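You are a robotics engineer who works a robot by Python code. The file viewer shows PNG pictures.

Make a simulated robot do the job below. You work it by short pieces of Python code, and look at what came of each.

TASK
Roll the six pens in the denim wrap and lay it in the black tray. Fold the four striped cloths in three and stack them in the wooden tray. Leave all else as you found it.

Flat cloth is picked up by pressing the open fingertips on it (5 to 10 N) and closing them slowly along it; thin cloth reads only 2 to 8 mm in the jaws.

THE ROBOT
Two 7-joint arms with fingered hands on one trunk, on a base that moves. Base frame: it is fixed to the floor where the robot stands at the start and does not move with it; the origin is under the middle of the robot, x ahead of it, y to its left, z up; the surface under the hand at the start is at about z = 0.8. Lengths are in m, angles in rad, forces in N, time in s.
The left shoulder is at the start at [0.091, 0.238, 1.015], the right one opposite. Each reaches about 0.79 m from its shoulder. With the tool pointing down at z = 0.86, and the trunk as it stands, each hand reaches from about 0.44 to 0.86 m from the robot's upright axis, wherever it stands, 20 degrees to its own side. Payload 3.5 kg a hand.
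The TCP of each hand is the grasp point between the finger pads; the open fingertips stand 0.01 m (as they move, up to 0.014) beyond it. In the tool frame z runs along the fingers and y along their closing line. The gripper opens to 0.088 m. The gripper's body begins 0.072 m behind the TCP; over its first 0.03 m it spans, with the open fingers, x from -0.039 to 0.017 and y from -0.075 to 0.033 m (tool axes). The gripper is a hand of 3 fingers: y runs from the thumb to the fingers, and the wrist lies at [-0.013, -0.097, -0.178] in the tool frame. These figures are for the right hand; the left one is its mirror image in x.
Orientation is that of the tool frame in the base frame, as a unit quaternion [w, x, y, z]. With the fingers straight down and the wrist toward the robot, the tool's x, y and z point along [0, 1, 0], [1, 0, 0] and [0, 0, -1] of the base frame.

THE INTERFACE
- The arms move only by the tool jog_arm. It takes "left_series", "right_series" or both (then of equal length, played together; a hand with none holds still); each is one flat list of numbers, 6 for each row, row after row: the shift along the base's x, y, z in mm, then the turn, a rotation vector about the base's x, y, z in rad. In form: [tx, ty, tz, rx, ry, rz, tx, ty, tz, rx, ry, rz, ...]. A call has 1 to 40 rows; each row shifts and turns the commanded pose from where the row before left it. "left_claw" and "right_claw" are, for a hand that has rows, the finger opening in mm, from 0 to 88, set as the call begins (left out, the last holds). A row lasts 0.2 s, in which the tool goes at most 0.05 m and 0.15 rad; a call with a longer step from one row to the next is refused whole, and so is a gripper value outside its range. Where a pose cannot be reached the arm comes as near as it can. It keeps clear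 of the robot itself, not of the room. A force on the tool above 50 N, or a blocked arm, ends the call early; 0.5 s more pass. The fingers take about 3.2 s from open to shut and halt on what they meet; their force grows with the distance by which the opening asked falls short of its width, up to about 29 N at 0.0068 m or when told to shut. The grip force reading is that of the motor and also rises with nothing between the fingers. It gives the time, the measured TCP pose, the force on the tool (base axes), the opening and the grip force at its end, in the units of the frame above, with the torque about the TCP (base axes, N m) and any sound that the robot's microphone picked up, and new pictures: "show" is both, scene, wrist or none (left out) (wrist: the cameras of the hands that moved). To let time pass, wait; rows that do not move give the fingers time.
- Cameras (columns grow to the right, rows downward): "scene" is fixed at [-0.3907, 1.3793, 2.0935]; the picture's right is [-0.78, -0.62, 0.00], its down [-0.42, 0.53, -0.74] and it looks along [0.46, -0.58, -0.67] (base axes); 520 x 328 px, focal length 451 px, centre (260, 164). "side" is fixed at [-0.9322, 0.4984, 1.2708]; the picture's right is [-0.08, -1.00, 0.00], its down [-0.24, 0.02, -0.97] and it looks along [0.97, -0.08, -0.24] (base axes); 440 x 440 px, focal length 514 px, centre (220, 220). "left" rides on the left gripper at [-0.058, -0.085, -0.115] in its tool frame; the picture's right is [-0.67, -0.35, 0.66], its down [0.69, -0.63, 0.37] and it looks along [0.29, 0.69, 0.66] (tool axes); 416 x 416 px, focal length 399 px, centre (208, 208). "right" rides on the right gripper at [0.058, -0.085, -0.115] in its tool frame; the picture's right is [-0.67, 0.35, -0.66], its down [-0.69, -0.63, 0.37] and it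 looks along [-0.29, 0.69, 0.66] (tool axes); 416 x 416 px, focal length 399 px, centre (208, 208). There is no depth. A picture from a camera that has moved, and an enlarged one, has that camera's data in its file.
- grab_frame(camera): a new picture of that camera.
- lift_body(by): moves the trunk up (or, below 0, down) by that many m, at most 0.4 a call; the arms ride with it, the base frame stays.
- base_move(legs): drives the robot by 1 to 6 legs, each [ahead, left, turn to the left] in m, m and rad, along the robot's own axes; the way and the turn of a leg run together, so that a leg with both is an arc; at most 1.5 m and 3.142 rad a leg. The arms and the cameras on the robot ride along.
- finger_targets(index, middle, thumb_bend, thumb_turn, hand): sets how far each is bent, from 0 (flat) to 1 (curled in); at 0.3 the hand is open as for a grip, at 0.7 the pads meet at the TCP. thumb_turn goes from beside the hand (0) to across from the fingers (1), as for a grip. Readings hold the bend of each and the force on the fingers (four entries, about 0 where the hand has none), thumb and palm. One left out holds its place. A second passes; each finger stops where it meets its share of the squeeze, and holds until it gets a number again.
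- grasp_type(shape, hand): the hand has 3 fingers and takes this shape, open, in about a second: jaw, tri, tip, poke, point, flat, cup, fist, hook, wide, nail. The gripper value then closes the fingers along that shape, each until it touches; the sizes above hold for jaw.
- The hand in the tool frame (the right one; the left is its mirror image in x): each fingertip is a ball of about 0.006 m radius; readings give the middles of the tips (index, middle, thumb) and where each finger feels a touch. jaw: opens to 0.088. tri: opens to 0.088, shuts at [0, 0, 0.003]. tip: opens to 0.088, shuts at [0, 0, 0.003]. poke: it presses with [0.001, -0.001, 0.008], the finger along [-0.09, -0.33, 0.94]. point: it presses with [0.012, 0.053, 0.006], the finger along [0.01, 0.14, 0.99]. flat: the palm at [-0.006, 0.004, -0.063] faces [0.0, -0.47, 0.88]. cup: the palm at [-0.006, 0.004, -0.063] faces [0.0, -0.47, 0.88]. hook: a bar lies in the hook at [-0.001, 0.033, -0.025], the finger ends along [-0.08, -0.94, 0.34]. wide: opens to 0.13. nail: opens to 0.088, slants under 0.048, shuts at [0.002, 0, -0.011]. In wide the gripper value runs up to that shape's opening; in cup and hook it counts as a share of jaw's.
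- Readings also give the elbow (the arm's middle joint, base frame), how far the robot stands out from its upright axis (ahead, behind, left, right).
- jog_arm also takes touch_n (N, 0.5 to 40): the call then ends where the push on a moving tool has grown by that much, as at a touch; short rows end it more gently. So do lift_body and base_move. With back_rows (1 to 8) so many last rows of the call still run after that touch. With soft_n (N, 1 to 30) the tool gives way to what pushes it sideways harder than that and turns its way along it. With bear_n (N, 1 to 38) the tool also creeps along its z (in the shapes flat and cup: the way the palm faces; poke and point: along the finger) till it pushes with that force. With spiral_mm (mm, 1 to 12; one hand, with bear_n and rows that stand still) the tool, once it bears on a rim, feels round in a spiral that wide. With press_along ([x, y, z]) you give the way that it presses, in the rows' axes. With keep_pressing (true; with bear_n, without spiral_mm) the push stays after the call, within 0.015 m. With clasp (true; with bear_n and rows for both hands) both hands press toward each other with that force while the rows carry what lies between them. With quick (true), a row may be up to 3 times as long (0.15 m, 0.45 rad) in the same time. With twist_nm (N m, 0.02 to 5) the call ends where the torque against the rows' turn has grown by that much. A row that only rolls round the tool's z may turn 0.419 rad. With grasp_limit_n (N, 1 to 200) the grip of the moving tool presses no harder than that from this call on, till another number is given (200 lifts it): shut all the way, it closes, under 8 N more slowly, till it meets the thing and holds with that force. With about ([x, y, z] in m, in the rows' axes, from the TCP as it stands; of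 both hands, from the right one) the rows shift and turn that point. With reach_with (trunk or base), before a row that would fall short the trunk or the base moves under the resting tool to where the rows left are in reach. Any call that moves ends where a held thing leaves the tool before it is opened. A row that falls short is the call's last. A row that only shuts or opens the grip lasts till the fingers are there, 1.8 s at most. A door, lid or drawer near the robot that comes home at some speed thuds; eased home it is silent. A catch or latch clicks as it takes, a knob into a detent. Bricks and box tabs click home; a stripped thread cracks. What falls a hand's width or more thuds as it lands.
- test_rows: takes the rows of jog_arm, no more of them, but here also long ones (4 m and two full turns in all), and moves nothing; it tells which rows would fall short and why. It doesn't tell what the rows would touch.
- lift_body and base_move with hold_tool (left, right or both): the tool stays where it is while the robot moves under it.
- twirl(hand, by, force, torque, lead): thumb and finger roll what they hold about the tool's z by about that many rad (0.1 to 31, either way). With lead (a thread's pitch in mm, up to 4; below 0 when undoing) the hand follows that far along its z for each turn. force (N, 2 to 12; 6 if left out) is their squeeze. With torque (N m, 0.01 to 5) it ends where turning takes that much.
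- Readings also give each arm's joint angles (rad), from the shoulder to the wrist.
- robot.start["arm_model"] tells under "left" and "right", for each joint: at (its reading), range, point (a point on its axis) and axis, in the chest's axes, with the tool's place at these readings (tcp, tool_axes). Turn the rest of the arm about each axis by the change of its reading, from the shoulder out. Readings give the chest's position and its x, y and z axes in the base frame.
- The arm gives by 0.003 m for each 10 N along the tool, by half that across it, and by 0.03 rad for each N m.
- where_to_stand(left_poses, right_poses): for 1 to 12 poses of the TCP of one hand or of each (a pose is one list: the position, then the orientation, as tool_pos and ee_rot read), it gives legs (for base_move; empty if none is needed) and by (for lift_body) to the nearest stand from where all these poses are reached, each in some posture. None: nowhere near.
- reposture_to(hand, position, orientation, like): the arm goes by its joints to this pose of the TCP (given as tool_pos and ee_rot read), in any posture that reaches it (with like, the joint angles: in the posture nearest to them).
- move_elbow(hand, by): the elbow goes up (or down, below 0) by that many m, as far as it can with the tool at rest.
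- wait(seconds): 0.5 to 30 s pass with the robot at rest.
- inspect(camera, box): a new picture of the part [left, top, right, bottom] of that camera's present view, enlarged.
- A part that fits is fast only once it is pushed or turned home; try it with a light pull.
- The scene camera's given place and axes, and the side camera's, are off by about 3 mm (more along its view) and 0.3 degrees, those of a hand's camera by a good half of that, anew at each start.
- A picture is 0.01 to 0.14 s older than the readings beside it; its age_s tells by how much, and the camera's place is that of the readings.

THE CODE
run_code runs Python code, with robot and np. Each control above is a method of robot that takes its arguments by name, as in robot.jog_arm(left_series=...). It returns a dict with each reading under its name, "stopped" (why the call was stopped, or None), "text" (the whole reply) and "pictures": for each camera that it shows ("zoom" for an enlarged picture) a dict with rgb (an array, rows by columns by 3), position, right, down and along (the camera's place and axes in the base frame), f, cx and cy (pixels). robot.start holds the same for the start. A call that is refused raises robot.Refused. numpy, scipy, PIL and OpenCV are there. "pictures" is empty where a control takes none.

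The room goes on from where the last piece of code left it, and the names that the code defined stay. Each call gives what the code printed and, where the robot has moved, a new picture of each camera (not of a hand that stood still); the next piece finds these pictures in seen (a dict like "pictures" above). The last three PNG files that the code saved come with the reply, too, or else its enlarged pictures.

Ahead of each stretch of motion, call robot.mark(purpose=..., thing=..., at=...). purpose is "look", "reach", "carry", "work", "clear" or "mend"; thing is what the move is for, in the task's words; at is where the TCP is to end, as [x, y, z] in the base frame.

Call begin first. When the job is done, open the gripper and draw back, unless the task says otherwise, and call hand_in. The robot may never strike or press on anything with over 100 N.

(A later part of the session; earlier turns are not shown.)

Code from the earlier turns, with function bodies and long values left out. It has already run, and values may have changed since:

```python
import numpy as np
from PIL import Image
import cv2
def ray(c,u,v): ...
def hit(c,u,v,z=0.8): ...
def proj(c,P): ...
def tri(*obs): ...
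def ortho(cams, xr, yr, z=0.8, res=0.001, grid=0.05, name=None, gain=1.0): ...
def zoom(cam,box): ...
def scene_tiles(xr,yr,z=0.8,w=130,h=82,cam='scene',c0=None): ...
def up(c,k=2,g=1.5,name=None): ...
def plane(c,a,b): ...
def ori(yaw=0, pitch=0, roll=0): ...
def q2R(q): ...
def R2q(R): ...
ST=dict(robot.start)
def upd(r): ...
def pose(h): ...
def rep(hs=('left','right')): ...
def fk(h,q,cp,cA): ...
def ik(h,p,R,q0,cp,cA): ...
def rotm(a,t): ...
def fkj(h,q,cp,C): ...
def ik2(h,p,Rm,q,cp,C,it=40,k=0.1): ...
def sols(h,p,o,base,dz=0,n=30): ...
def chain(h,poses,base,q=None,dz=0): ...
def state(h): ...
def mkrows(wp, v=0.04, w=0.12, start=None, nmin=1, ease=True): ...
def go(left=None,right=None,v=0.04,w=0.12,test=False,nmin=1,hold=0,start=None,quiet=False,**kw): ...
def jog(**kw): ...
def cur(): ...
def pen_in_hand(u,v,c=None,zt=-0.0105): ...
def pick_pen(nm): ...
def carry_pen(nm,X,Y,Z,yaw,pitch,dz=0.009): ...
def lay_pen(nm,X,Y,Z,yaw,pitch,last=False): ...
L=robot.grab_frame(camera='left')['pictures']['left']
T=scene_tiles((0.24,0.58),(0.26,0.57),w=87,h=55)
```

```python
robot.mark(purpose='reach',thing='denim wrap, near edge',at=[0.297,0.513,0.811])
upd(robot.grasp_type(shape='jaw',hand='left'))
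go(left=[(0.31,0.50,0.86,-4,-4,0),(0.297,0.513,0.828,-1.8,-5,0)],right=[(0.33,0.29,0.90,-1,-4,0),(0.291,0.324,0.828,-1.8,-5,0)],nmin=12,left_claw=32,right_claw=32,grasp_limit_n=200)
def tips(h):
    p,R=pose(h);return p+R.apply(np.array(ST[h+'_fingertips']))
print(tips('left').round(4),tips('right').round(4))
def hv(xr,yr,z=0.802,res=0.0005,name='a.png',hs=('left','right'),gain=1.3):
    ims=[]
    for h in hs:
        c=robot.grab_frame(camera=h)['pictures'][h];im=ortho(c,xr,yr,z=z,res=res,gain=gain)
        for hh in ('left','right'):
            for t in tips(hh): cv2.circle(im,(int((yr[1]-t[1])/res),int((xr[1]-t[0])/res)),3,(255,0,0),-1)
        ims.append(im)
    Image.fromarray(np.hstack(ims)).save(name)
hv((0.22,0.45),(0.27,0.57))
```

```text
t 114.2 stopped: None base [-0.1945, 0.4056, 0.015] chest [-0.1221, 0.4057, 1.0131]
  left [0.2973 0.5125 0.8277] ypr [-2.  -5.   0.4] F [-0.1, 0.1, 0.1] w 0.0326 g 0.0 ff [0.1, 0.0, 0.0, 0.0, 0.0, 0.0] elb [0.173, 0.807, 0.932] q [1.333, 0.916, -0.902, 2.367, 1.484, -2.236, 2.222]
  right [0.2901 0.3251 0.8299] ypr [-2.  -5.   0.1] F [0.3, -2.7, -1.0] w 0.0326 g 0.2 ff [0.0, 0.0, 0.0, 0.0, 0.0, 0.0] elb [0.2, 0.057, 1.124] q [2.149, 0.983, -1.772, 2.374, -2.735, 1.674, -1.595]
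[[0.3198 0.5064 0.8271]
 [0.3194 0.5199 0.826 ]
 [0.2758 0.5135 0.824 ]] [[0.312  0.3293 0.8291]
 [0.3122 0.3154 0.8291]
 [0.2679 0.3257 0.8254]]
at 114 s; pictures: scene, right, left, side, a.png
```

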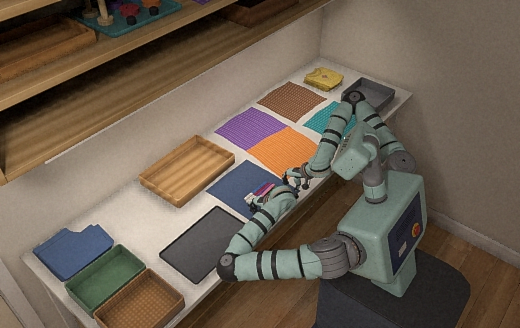

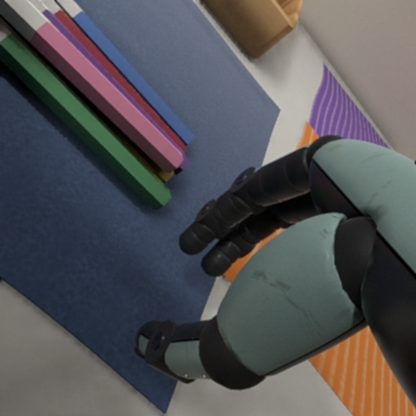

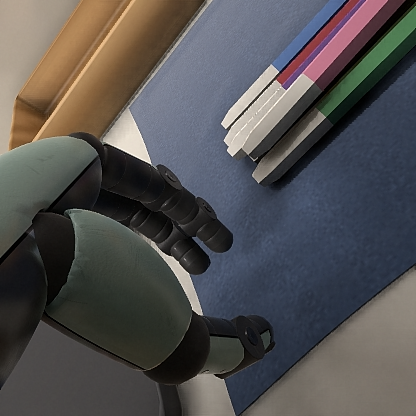

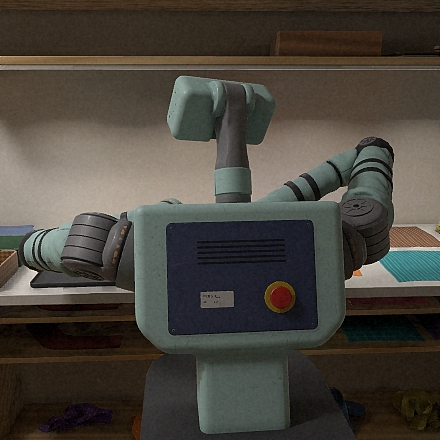

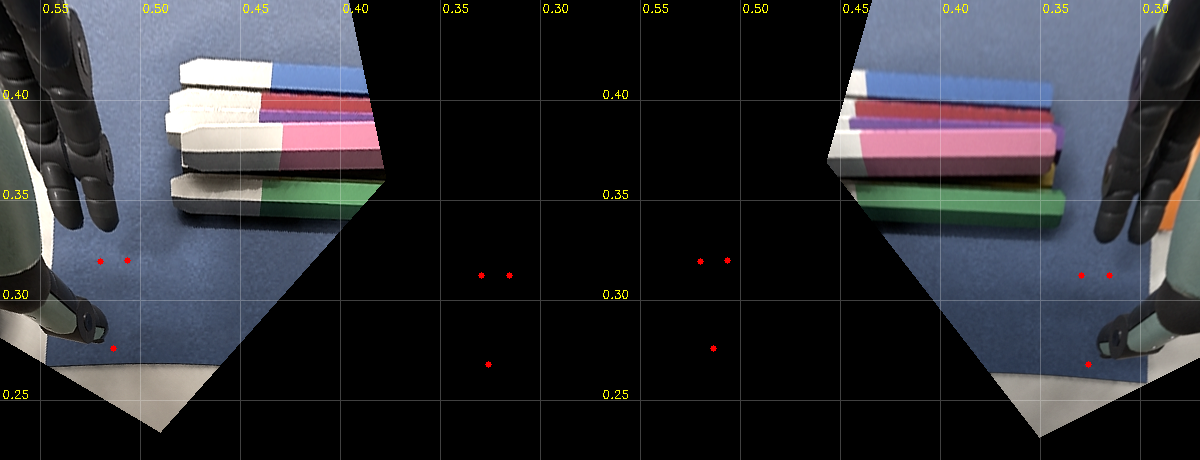

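```python
go(left=[(0.295,0.513,0.8135,-1.8,-3,0)],right=[(0.2875,0.324,0.8135,-1.8,-3,0)],v=0.008,quiet=True)
r=jog(left_series=[0]*6*5,right_series=[0]*6*5,bear_n=7)
print(tips('left').round(4),tips('right').round(4))
robot.mark(purpose='work',thing='denim wrap, near edge',at=[0.295,0.513,0.811])
r=jog(left_series=[0]*6*8,right_series=[0]*6*8,bear_n=7,left_claw=0,right_claw=0)
print(tips('left').round(4),tips('right').round(4),r.get('left_touch'),r.get('right_touch'))
```

```text
t 117.0 stopped: None base [-0.1945, 0.4056, 0.015] chest [-0.1237, 0.4056, 1.0133]
  left [0.295  0.5127 0.8123] ypr [-1.9 -2.8 -0.5] F [0.4, -0.7, 7.7] w 0.0314 g 0.0 ff [0.0, 0.0, 0.0, 0.0, 0.4, 0.0] elb [0.167, 0.809, 0.921] q [1.288, 0.911, -0.901, 2.347, 1.445, -2.185, 2.178]
  right [0.2866 0.3237 0.8112] ypr [-1.5 -2.8 -0.3] F [0.2, -2.3, 10.2] w 0.0318 g 0.1 ff [0.0, 0.0, 0.0, 0.0, 0.0, 0.0] elb [0.204, 0.057, 1.112] q [2.103, 0.972, -1.785, 2.354, -2.735, 1.641, -1.595]
[[0.3175 0.5066 0.811 ]
 [0.3176 0.5209 0.8094]
 [0.2733 0.5136 0.8094]] [[0.3084 0.3281 0.8095]
 [0.3088 0.3142 0.8096]
 [0.2647 0.323  0.8081]]
t 120.9 stopped: None base [-0.1945, 0.4056, 0.015] chest [-0.1235, 0.4057, 1.0133]
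  left [0.2945 0.5125 0.8118] ypr [-1.9 -3.2 -0.5] F [-0.8, -0.4, 6.8] w 0.0 g 29.0 ff [0.0, 0.1, 0.0, 0.0, 0.0, 0.0] elb [0.167, 0.809, 0.921] q [1.286, 0.909, -0.902, 2.351, 1.44, -2.187, 2.182]
  right [0.2875 0.3237 0.8088] ypr [-1.4 -3.1 -0.4] F [0.4, -2.1, 7.2] w 0.0 g 28.8 ff [0.1, 0.0, 0.0, 0.0, 0.1, 0.1] elb [0.205, 0.058, 1.11] q [2.101, 0.967, -1.792, 2.353, -2.749, 1.644, -1.59]
[[0.2957 0.5073 0.8092]
 [0.292  0.5216 0.8091]
 [0.2869 0.5127 0.8096]] [[0.2864 0.3302 0.8066]
 [0.284  0.3147 0.8069]
 [0.2905 0.3228 0.8088]] None None
at 121 s; pictures: scene, right, left, side
```

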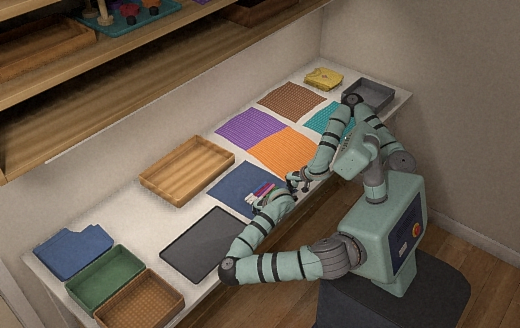

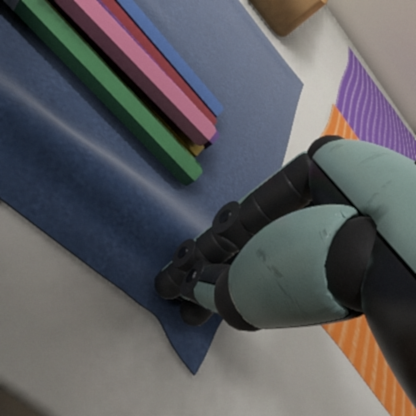

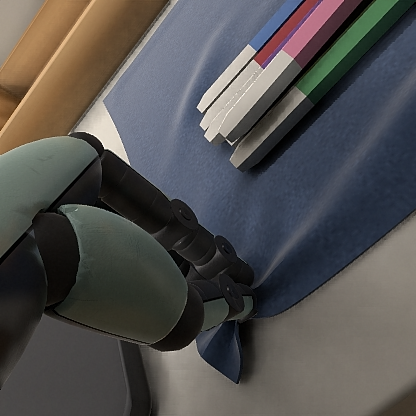

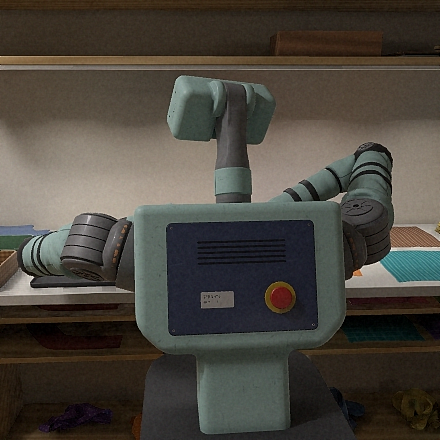

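```python
a=zoom('left',[160,230,330,400]);b=zoom('right',[100,210,270,380])
Image.fromarray(np.hstack([up(a,1.5,1.8),up(b,1.5,1.8)])).save('a.png')
z=zoom('scene',[230,165,317,220]);up(z,2,1.5,'b.png')
print(ST['left_fingertips'],ST['right_fingertips'],ST['left_bend'],ST['right_bend'])
```

```text
[[-0.0051, 0.0012, 0.0027], [0.009, -0.003, 0.0025], [0.0, -0.0077, 0.0018]] [[0.0065, -0.0014, 0.0021], [-0.0091, -0.0034, 0.0018], [-0.0008, 0.003, 0.0002]] [0.7, 0.73, 0.69, 1.0] [0.72, 0.73, 0.7, 1.0]
at 121 s; pictures: a.png, b.png
```

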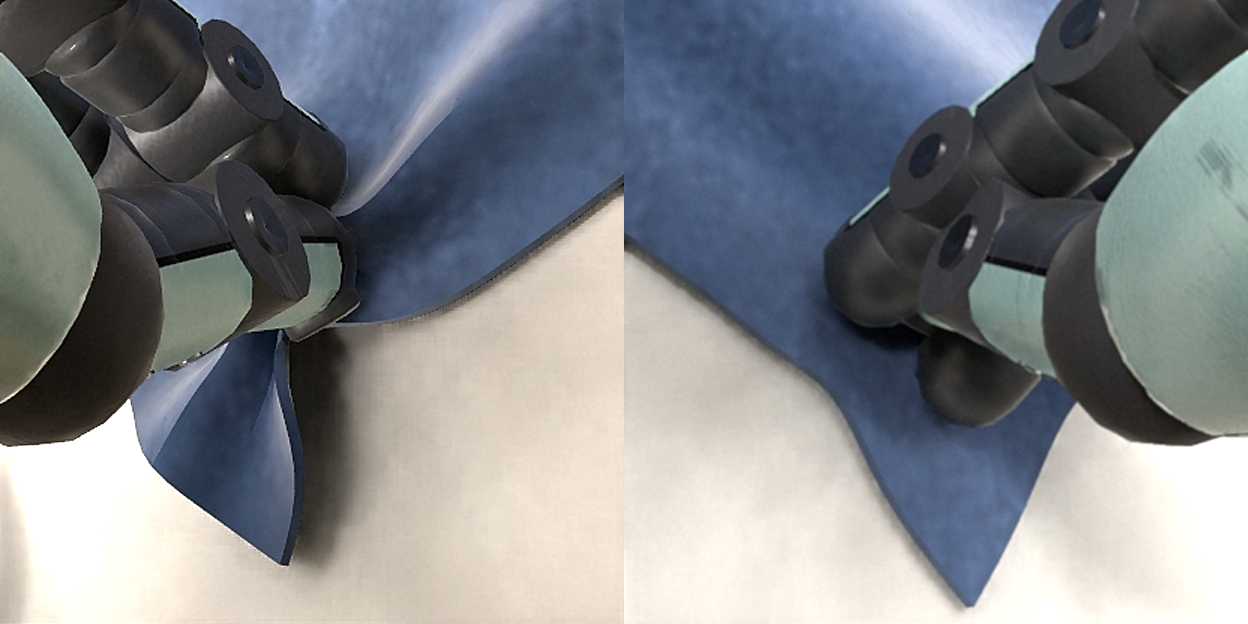

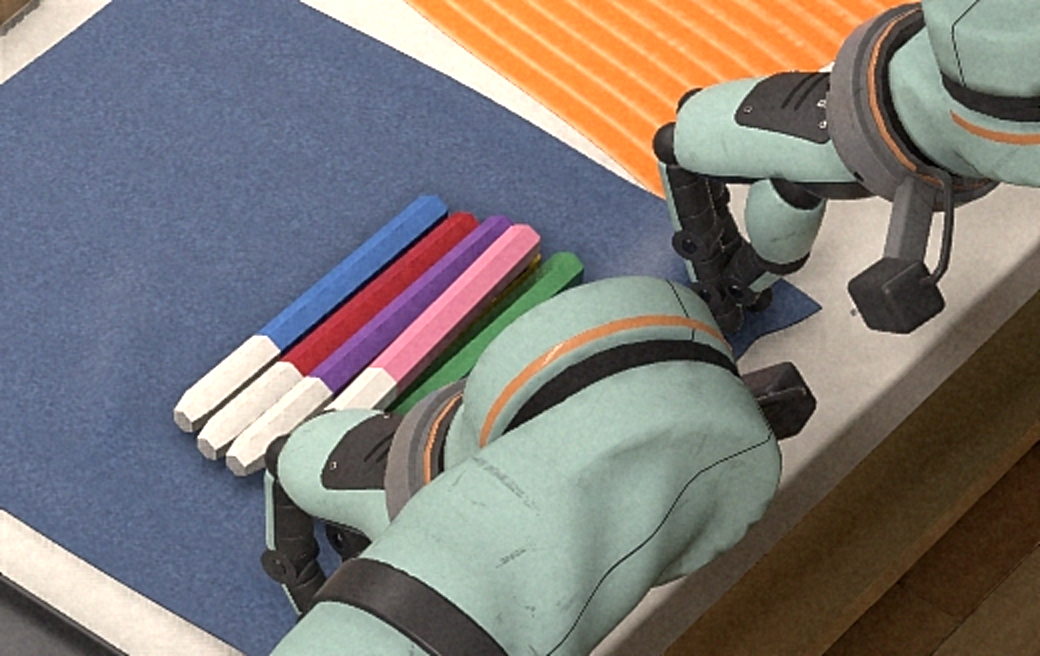

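```python
hv((0.22,0.45),(0.27,0.57))
T=scene_tiles((0.24,0.58),(0.26,0.57),w=87,h=55)
ortho(T,(0.22,0.60),(0.24,0.60),z=0.802,res=0.0005,gain=1.3,name='b.png')
```

```text
at 121 s; pictures: a.png, b.png
```

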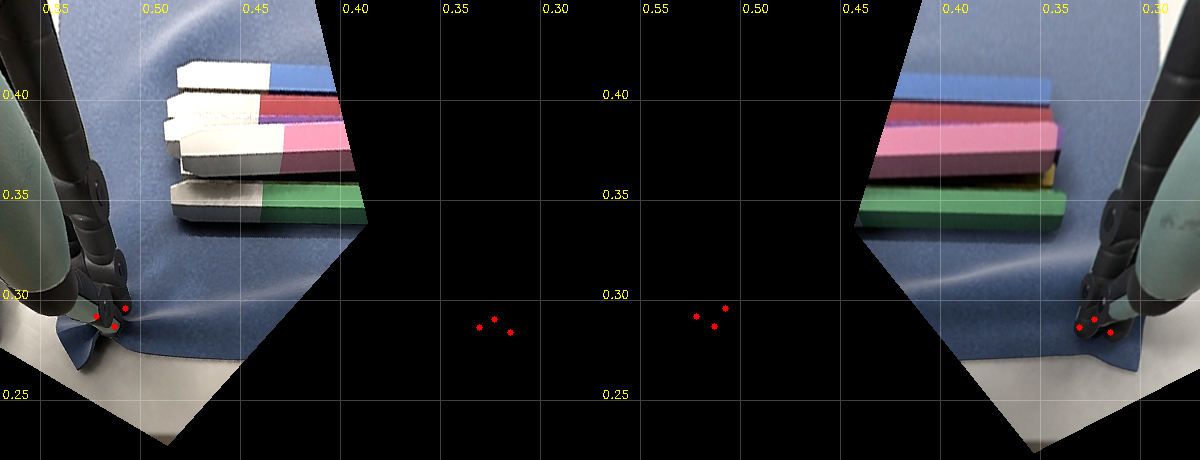

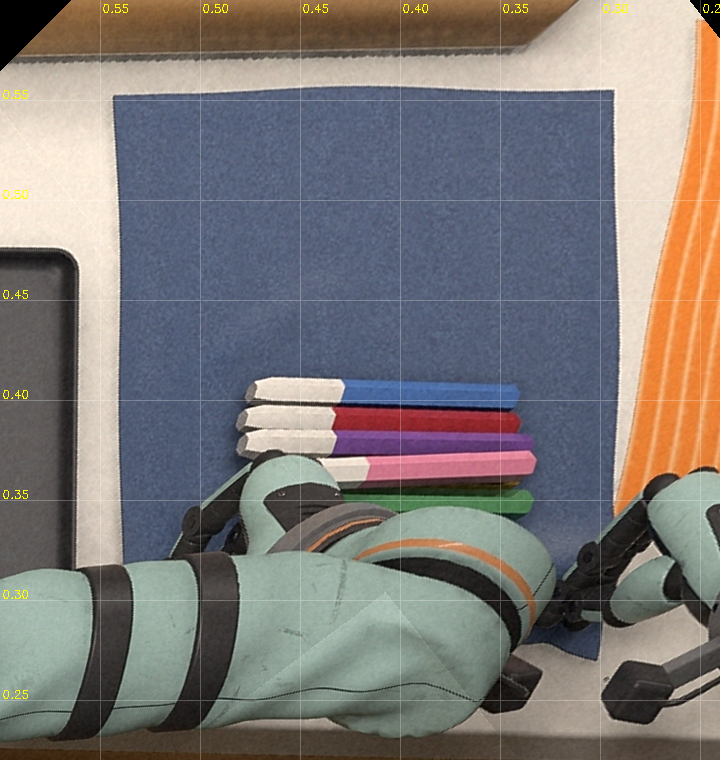

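```python
robot.mark(purpose='mend',thing='denim wrap, near edge',at=[0.298,0.322,0.81])
jog(right_series=[0,0,5,0,0,0,0,0,3,0,0,0])
go(right=[(0.298,0.322,0.817,-1.8,1,0)],nmin=6,right_claw=36)
print(tips('right').round(4))
hv((0.22,0.45),(0.27,0.57))
```

```text
t 121.8 stopped: None base [-0.1945, 0.4056, 0.015] chest [-0.1228, 0.4056, 1.0131]
  right [0.2876 0.3238 0.814 ] ypr [-1.4 -3.  -0.4] F [-0.7, -1.5, -1.3] w 0.0 g 28.9 ff [0.0, 0.0, 0.0, 0.1, 0.0, 0.1] elb [0.2031, 0.057, 1.114] q [2.114, 0.974, -1.784, 2.358, -2.731, 1.646, -1.597]
t 123.5 stopped: None base [-0.1945, 0.4056, 0.015] chest [-0.1228, 0.4055, 1.0132]
  right [0.2979 0.3213 0.8172] ypr [-1.9  1.3  0.1] F [-0.4, -1.7, -2.2] w 0.0355 g 0.1 ff [0.1, 0.1, 0.0, 0.1, 0.0, 0.0] elb [0.199, 0.047, 1.112] q [2.096, 1.011, -1.74, 2.29, -2.599, 1.566, -1.677]
[[0.3215 0.3247 0.8139]
 [0.3213 0.3114 0.8137]
 [0.2733 0.3215 0.8146]]
at 124 s; pictures: scene, right, side, a.png
```

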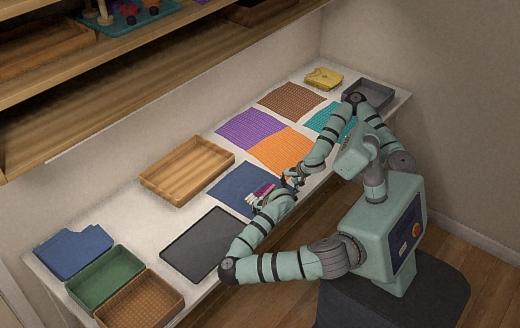

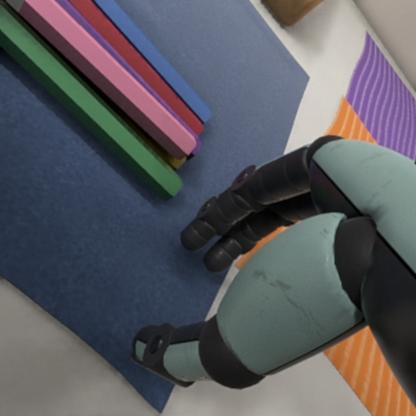

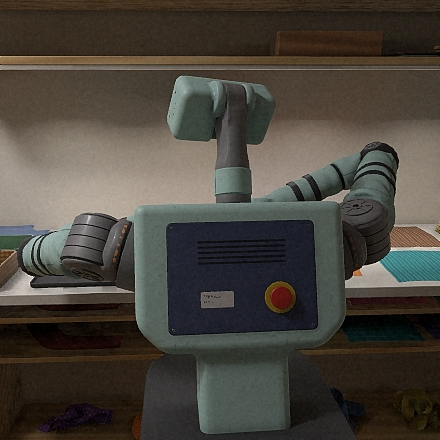

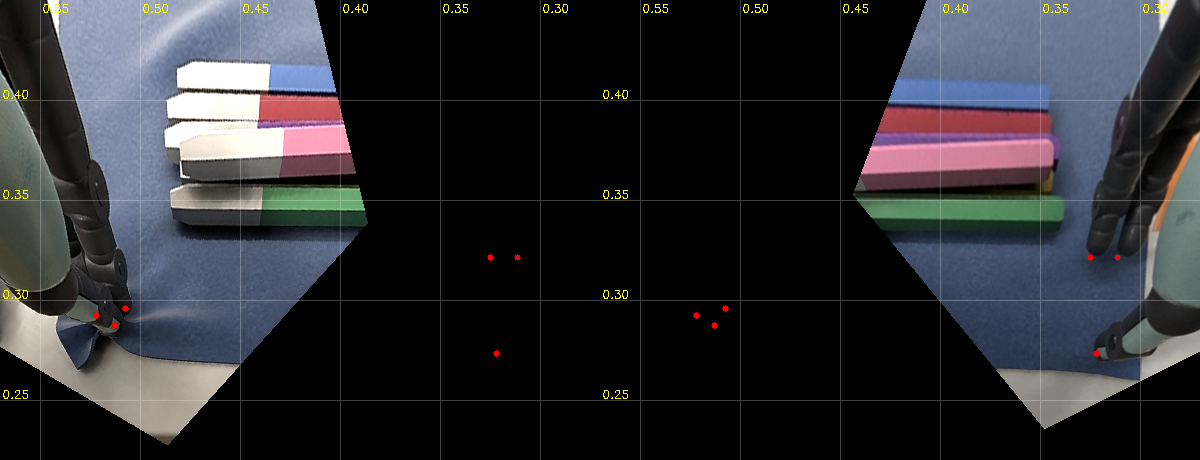

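```python
go(right=[(0.293,0.323,0.8125,-1.8,0.2,0)],v=0.008,quiet=True)
r=jog(right_series=[0]*6*4,bear_n=9)
print(tips('right').round(4))
r=jog(right_series=[0]*6*8,bear_n=9,right_claw=0)
print(tips('right').round(4),ST['right_fingertips'])
b=zoom('right',[100,210,270,380]);up(b,1.5,1.8,'a.png')
```

```text
t 126.5 stopped: None base [-0.1945, 0.4056, 0.015] chest [-0.1237, 0.4057, 1.0133]
  right [0.2935 0.3235 0.8097] ypr [-1.8 -0.3  0.2] F [-0.9, -2.3, 8.3] w 0.0377 g 0.1 ff [0.0, 0.1, 0.1, 0.1, 0.0, 0.0] elb [0.203, 0.052, 1.108] q [2.087, 0.986, -1.763, 2.311, -2.667, 1.59, -1.63]
[[0.3171 0.327  0.807 ]
 [0.317  0.3139 0.8076]
 [0.2681 0.3244 0.8071]]
t 130.2 stopped: None base [-0.1945, 0.4056, 0.015] chest [-0.1239, 0.4062, 1.0133]
  right [0.2929 0.3244 0.8104] ypr [-1.8 -0.2  0.2] F [0.1, 1.6, 9.2] w 0.0 g 29.1 ff [0.0, 0.1, 0.1, 0.0, 0.0, 0.0] elb [0.203, 0.052, 1.109] q [2.089, 0.986, -1.761, 2.311, -2.663, 1.592, -1.63]
[[0.2924 0.3302 0.8082]
 [0.2942 0.3143 0.8058]
 [0.2849 0.3241 0.8078]] [[0.0058, -0.0007, 0.0022], [-0.0101, 0.0016, 0.0046], [-0.0006, -0.008, 0.0026]]
at 130 s; pictures: scene, right, side, a.png
```

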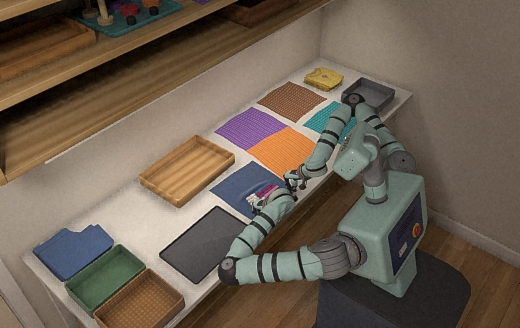

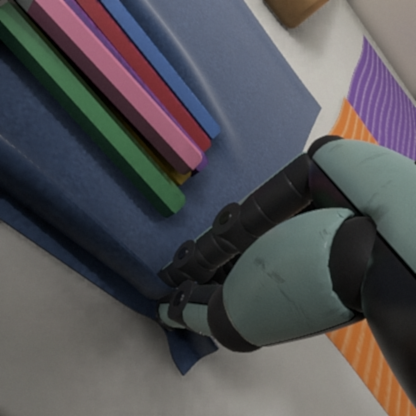

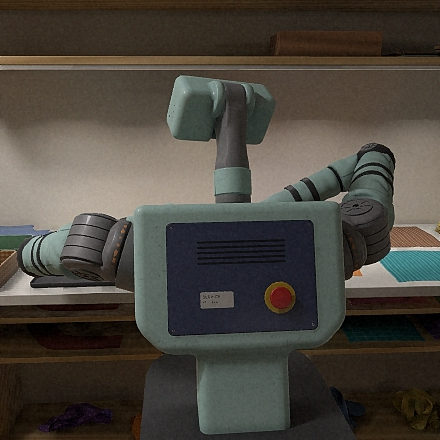

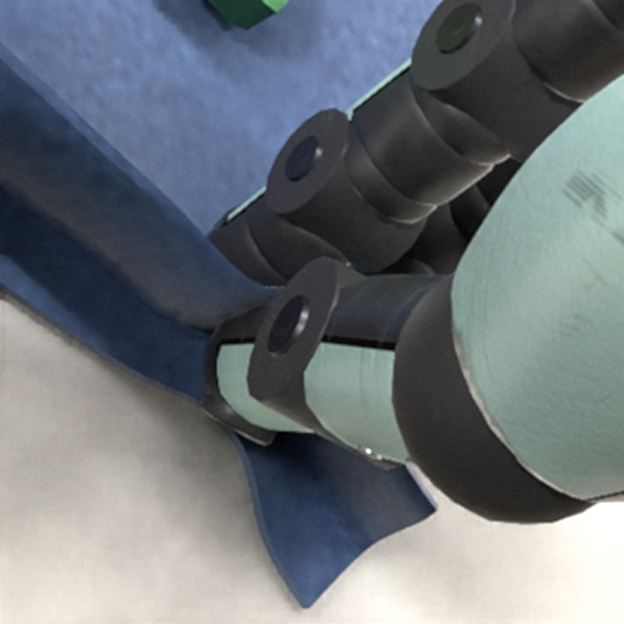

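```python
robot.mark(purpose='work',thing='denim wrap',at=[0.32,0.513,0.855])
go(left=[(0.298,0.513,0.83,-1.8,0,0),(0.325,0.513,0.853,-1.8,6,0)],right=[(0.295,0.324,0.828,-1.8,2,0),(0.319,0.323,0.851,-1.8,6,0)],v=0.012)
print(ST['left_fingertips'],ST['right_fingertips'])
z=zoom('scene',[205,150,309,216]);up(z,2,1.5,'a.png')
```

```text
t 131.9 stopped: None base [-0.1945, 0.4056, 0.015] chest [-0.1218, 0.4057, 1.013]
  left [0.3259 0.5129 0.8507] ypr [-1.8  6.1  0.1] F [-1.0, -4.7, -2.7] w 0.0 g 28.9 ff [0.0, 0.0, 0.1, 0.1, 0.0, 0.0] elb [0.187, 0.797, 0.962] q [1.45, 0.913, -0.846, 2.138, 1.742, -2.178, 2.07]
  right [0.3192 0.3226 0.8471] ypr [-1.9  6.1 -0. ] F [1.0, 0.1, -1.0] w 0.0 g 28.7 ff [0.0, 0.0, 0.0, 0.0, 0.0, 0.0] elb [0.192, 0.042, 1.125] q [2.136, 1.04, -1.677, 2.162, -2.37, 1.517, -1.855]
[[-0.0058, 0.0007, 0.0036], [0.009, -0.003, 0.0025], [0.0, -0.0077, 0.0018]] [[0.0058, -0.0007, 0.0022], [-0.0105, -0.0004, 0.0037], [-0.0006, -0.008, 0.0026]]
at 132 s; pictures: scene, right, left, side, a.png
```

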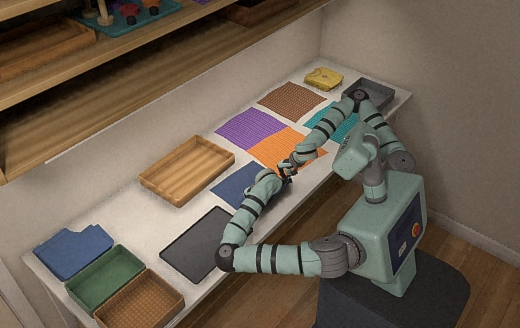

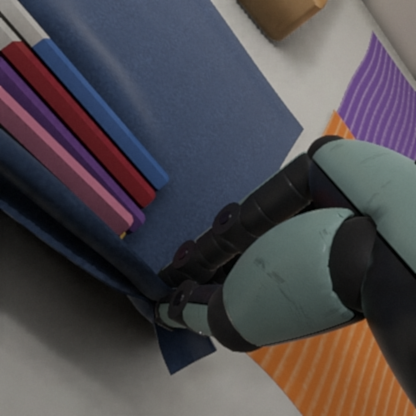

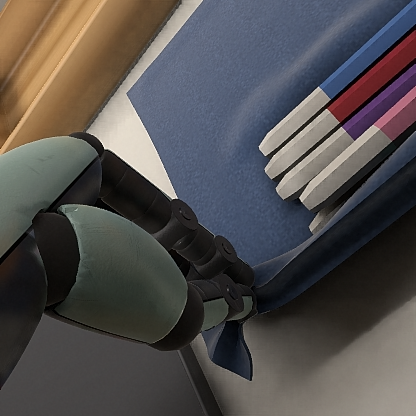

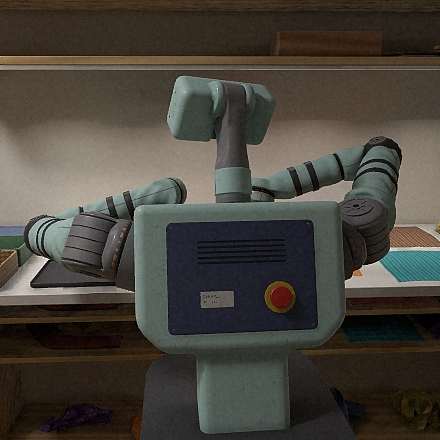

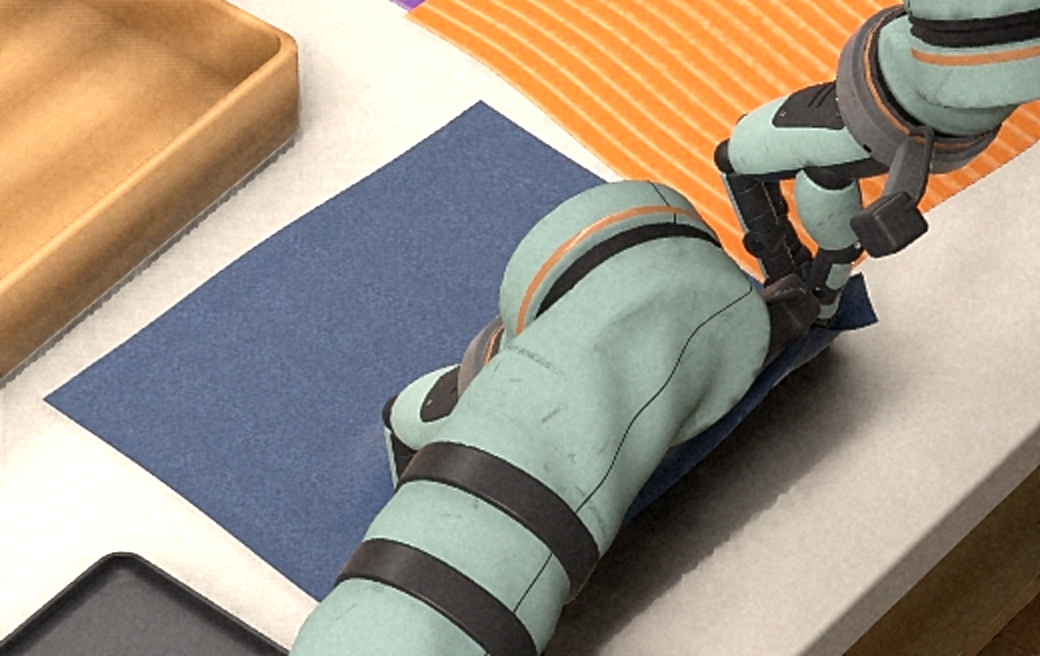

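```python
go(left=[(0.36,0.511,0.856,-1.8,14,0),(0.398,0.509,0.846,-1.8,25,0)],right=[(0.354,0.323,0.855,-1.8,14,0),(0.392,0.322,0.845,-1.8,25,0)],v=0.014)
print(ST['left_fingertips'],ST['right_fingertips'])
z=zoom('scene',[205,150,309,216]);up(z,2,1.5,'a.png')
```

```text
t 137.0 stopped: None base [-0.1945, 0.4056, 0.015] chest [-0.1214, 0.4056, 1.0136]
  left [0.3973 0.5089 0.8453] ypr [-1.6 25.   0.1] F [0.2, -1.5, -2.1] w 0.0 g 29.2 ff [0.0, 0.1, 0.0, 0.0, 0.1, 0.0] elb [0.214, 0.742, 0.97] q [1.562, 0.733, -0.84, 1.527, 1.962, -2.201, 1.733]
  right [0.3915 0.3217 0.8445] ypr [-1.5 25.2  0.2] F [-0.1, -3.8, 1.4] w 0.0 g 29.3 ff [0.0, 0.0, 0.0, 0.0, 0.1, 0.0] elb [0.214, 0.075, 1.103] q [2.066, 0.901, -1.639, 1.578, -1.909, 1.501, -2.431]
[[-0.0047, -0.0044, 0.0004], [0.0088, -0.0036, 0.0019], [0.0006, 0.0003, 0.001]] [[0.0055, -0.002, 0.001], [-0.0105, -0.0004, 0.0037], [-0.0006, -0.008, 0.0026]]
at 137 s; pictures: scene, right, left, side, a.png
```

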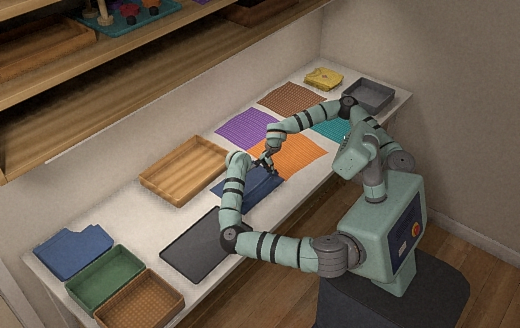

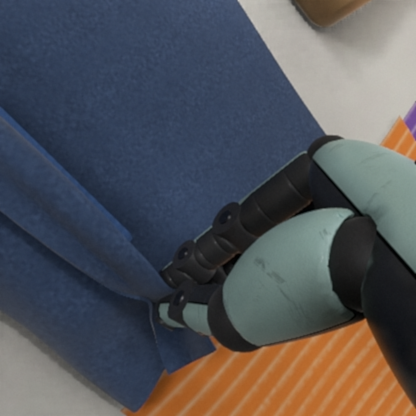

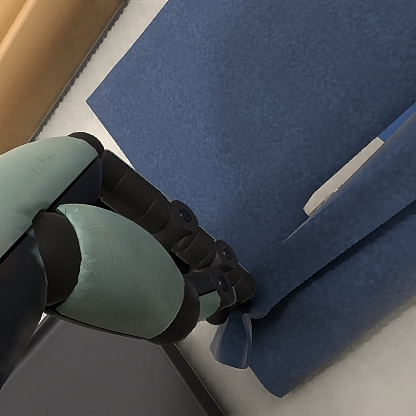

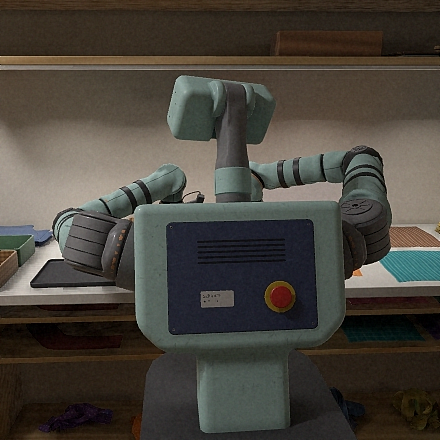

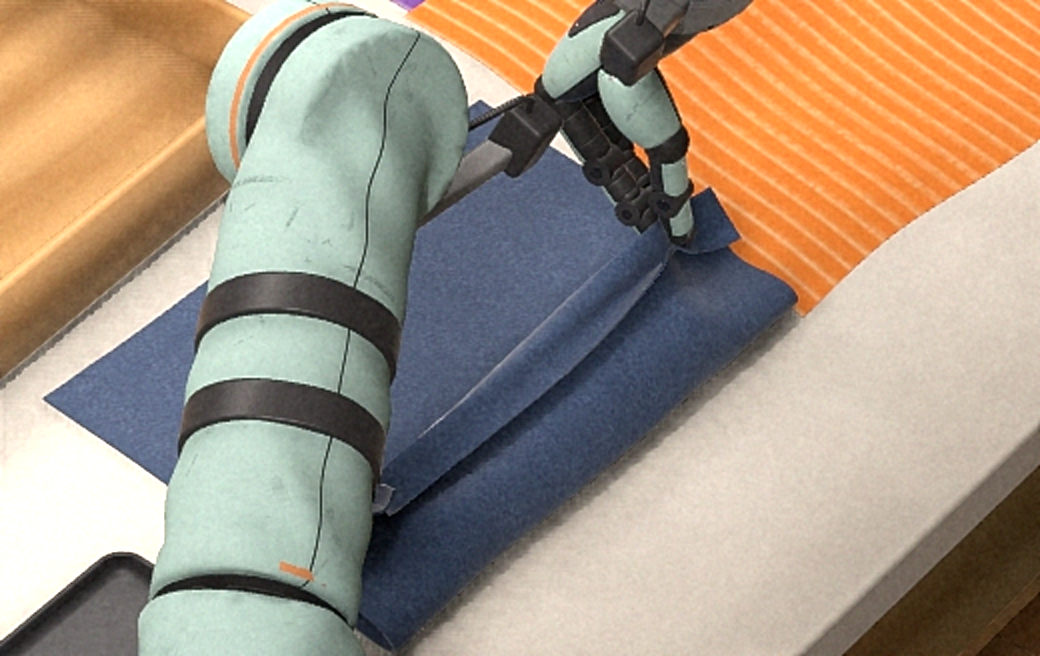

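```python
hv((0.28,0.56),(0.27,0.57),z=0.808)
T=scene_tiles((0.24,0.58),(0.26,0.57),w=87,h=55)
ortho(T,(0.26,0.60),(0.24,0.60),z=0.81,res=0.0005,gain=1.3,name='b.png')
a=zoom('left',[180,150,416,386]);b=zoom('right',[0,150,236,386])
Image.fromarray(np.hstack([up(a,1.5,1.8),up(b,1.5,1.8)])).save('c.png')
```

```text
at 143 s; pictures: a.png, b.png, c.png
```

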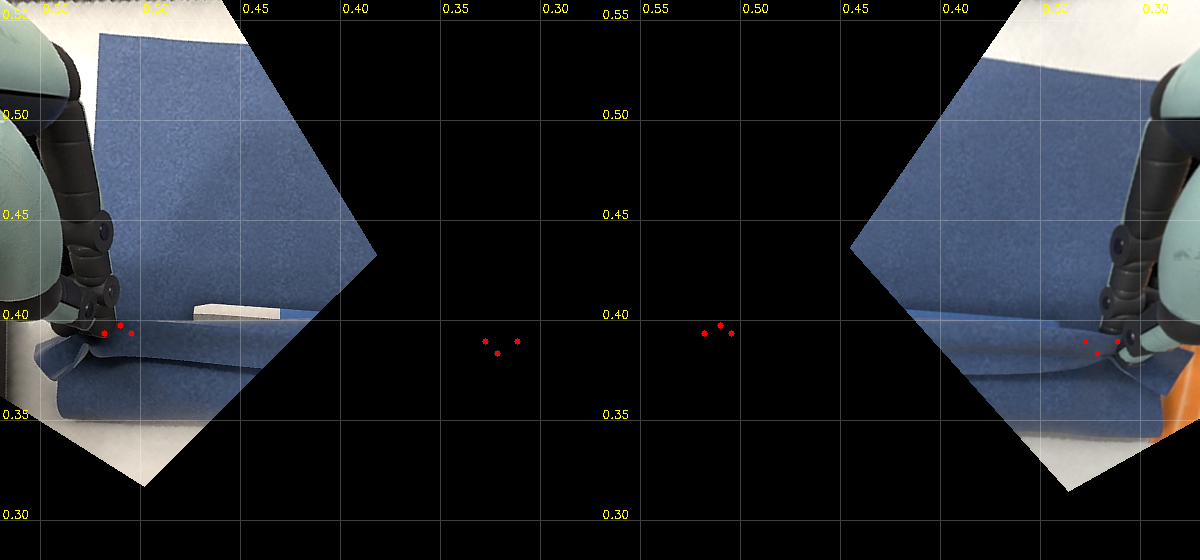

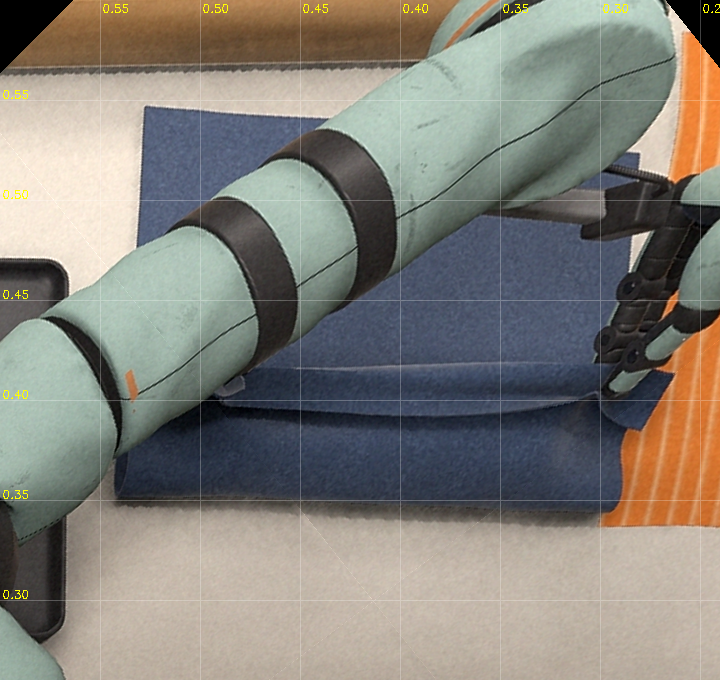

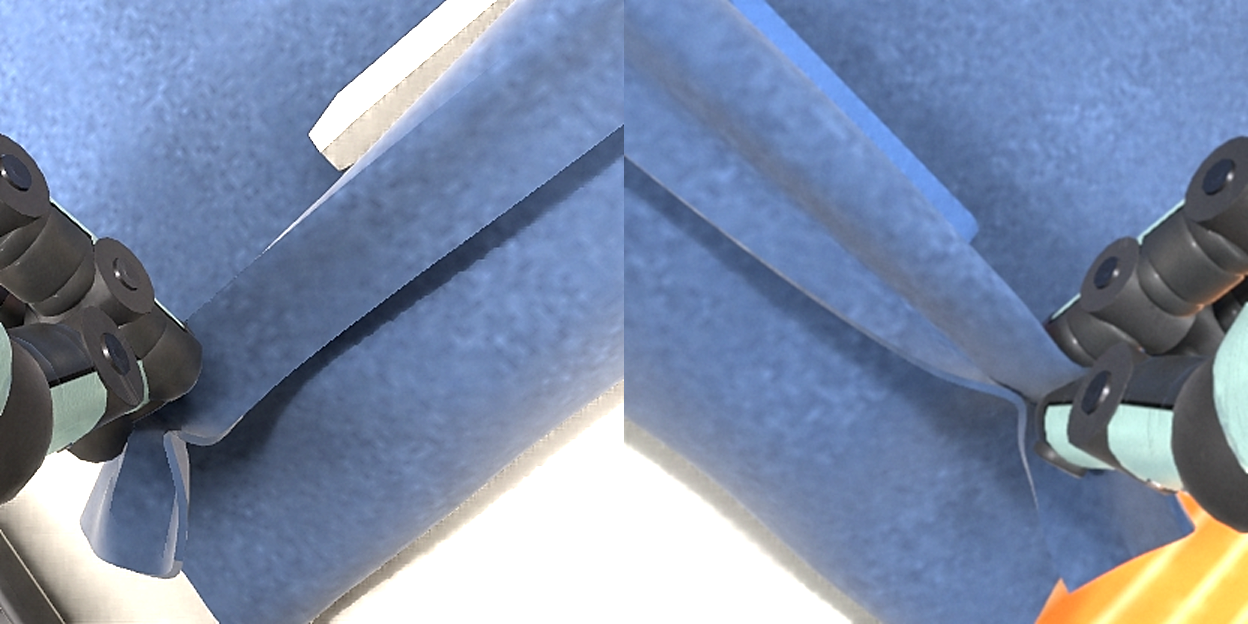

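```python
go(left=[(0.407,0.509,0.829,-1.8,32,0)],right=[(0.402,0.322,0.829,-1.8,32,0)],v=0.01,quiet=True)
jog(left_series=[0]*6*6,right_series=[0]*6*6,left_claw=30,right_claw=30)
print(tips('left').round(4),tips('right').round(4))
z=zoom('scene',[205,150,309,216]);up(z,2,1.5,'a.png')
```

```text
t 146.4 stopped: None base [-0.1945, 0.4056, 0.015] chest [-0.1212, 0.4056, 1.0136]
  left [0.4074 0.5091 0.829 ] ypr [-1.7 32.  -0.2] F [-0.4, -0.3, -0.3] w 0.0292 g 0.1 ff [0.1, 0.1, 0.1, 0.0, 0.1, 0.0] elb [0.22, 0.723, 0.968] q [1.581, 0.668, -0.855, 1.339, 2.025, -2.222, 1.648]
  right [0.4029 0.3218 0.8283] ypr [-2.  31.8  0. ] F [-0.3, -3.1, 3.1] w 0.0314 g 0.1 ff [0.0, 0.0, 0.0, 0.0, 0.1, 0.0] elb [0.224, 0.094, 1.088] q [2.028, 0.822, -1.649, 1.396, -1.819, 1.553, -2.581]
[[0.4229 0.5037 0.8144]
 [0.4238 0.5172 0.8152]
 [0.3868 0.5096 0.8377]] [[0.4186 0.327  0.8144]
 [0.4182 0.312  0.815 ]
 [0.3828 0.3227 0.838 ]]
at 146 s; pictures: scene, right, left, side, a.png
```

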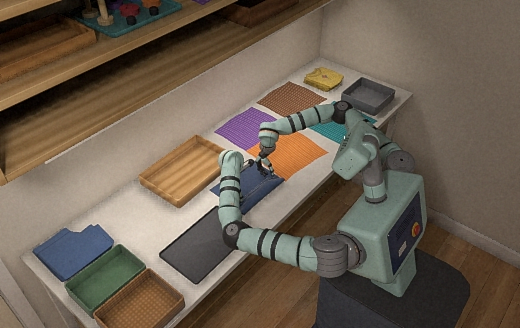

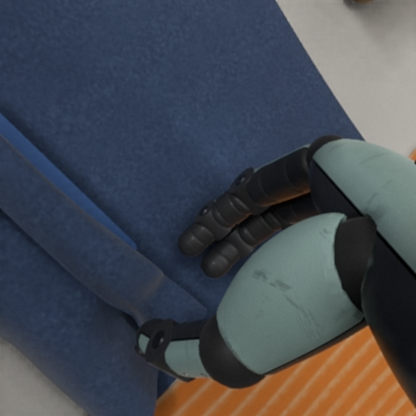

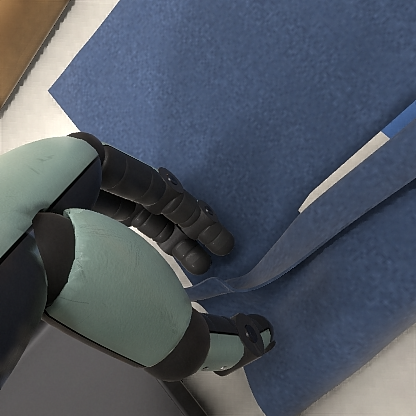

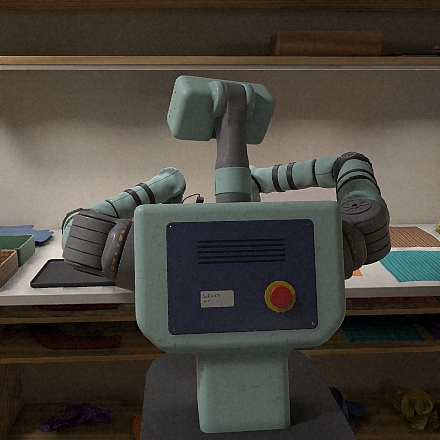

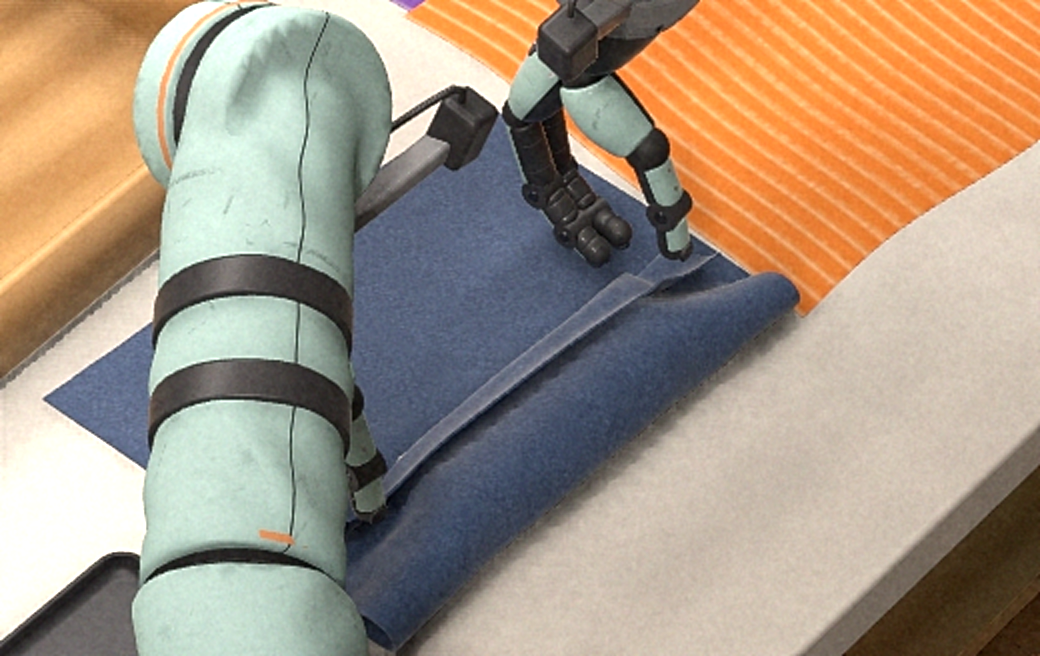

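```python
a=zoom('left',[180,130,416,366]);b=zoom('right',[0,130,236,366])
Image.fromarray(np.hstack([up(a,1.5,2.0),up(b,1.5,2.0)])).save('c.png')
z=zoom('scene',[235,168,295,218]);up(z,2.5,1.8,'a.png')
print(robot.grab_frame(camera='left')['pictures']['left']['position'],robot.grab_frame(camera='right')['pictures']['right']['position'])
```

```text
[0.3938 0.4515 0.9719] [0.3948 0.3795 0.9713]
at 146 s; pictures: c.png, a.png
```

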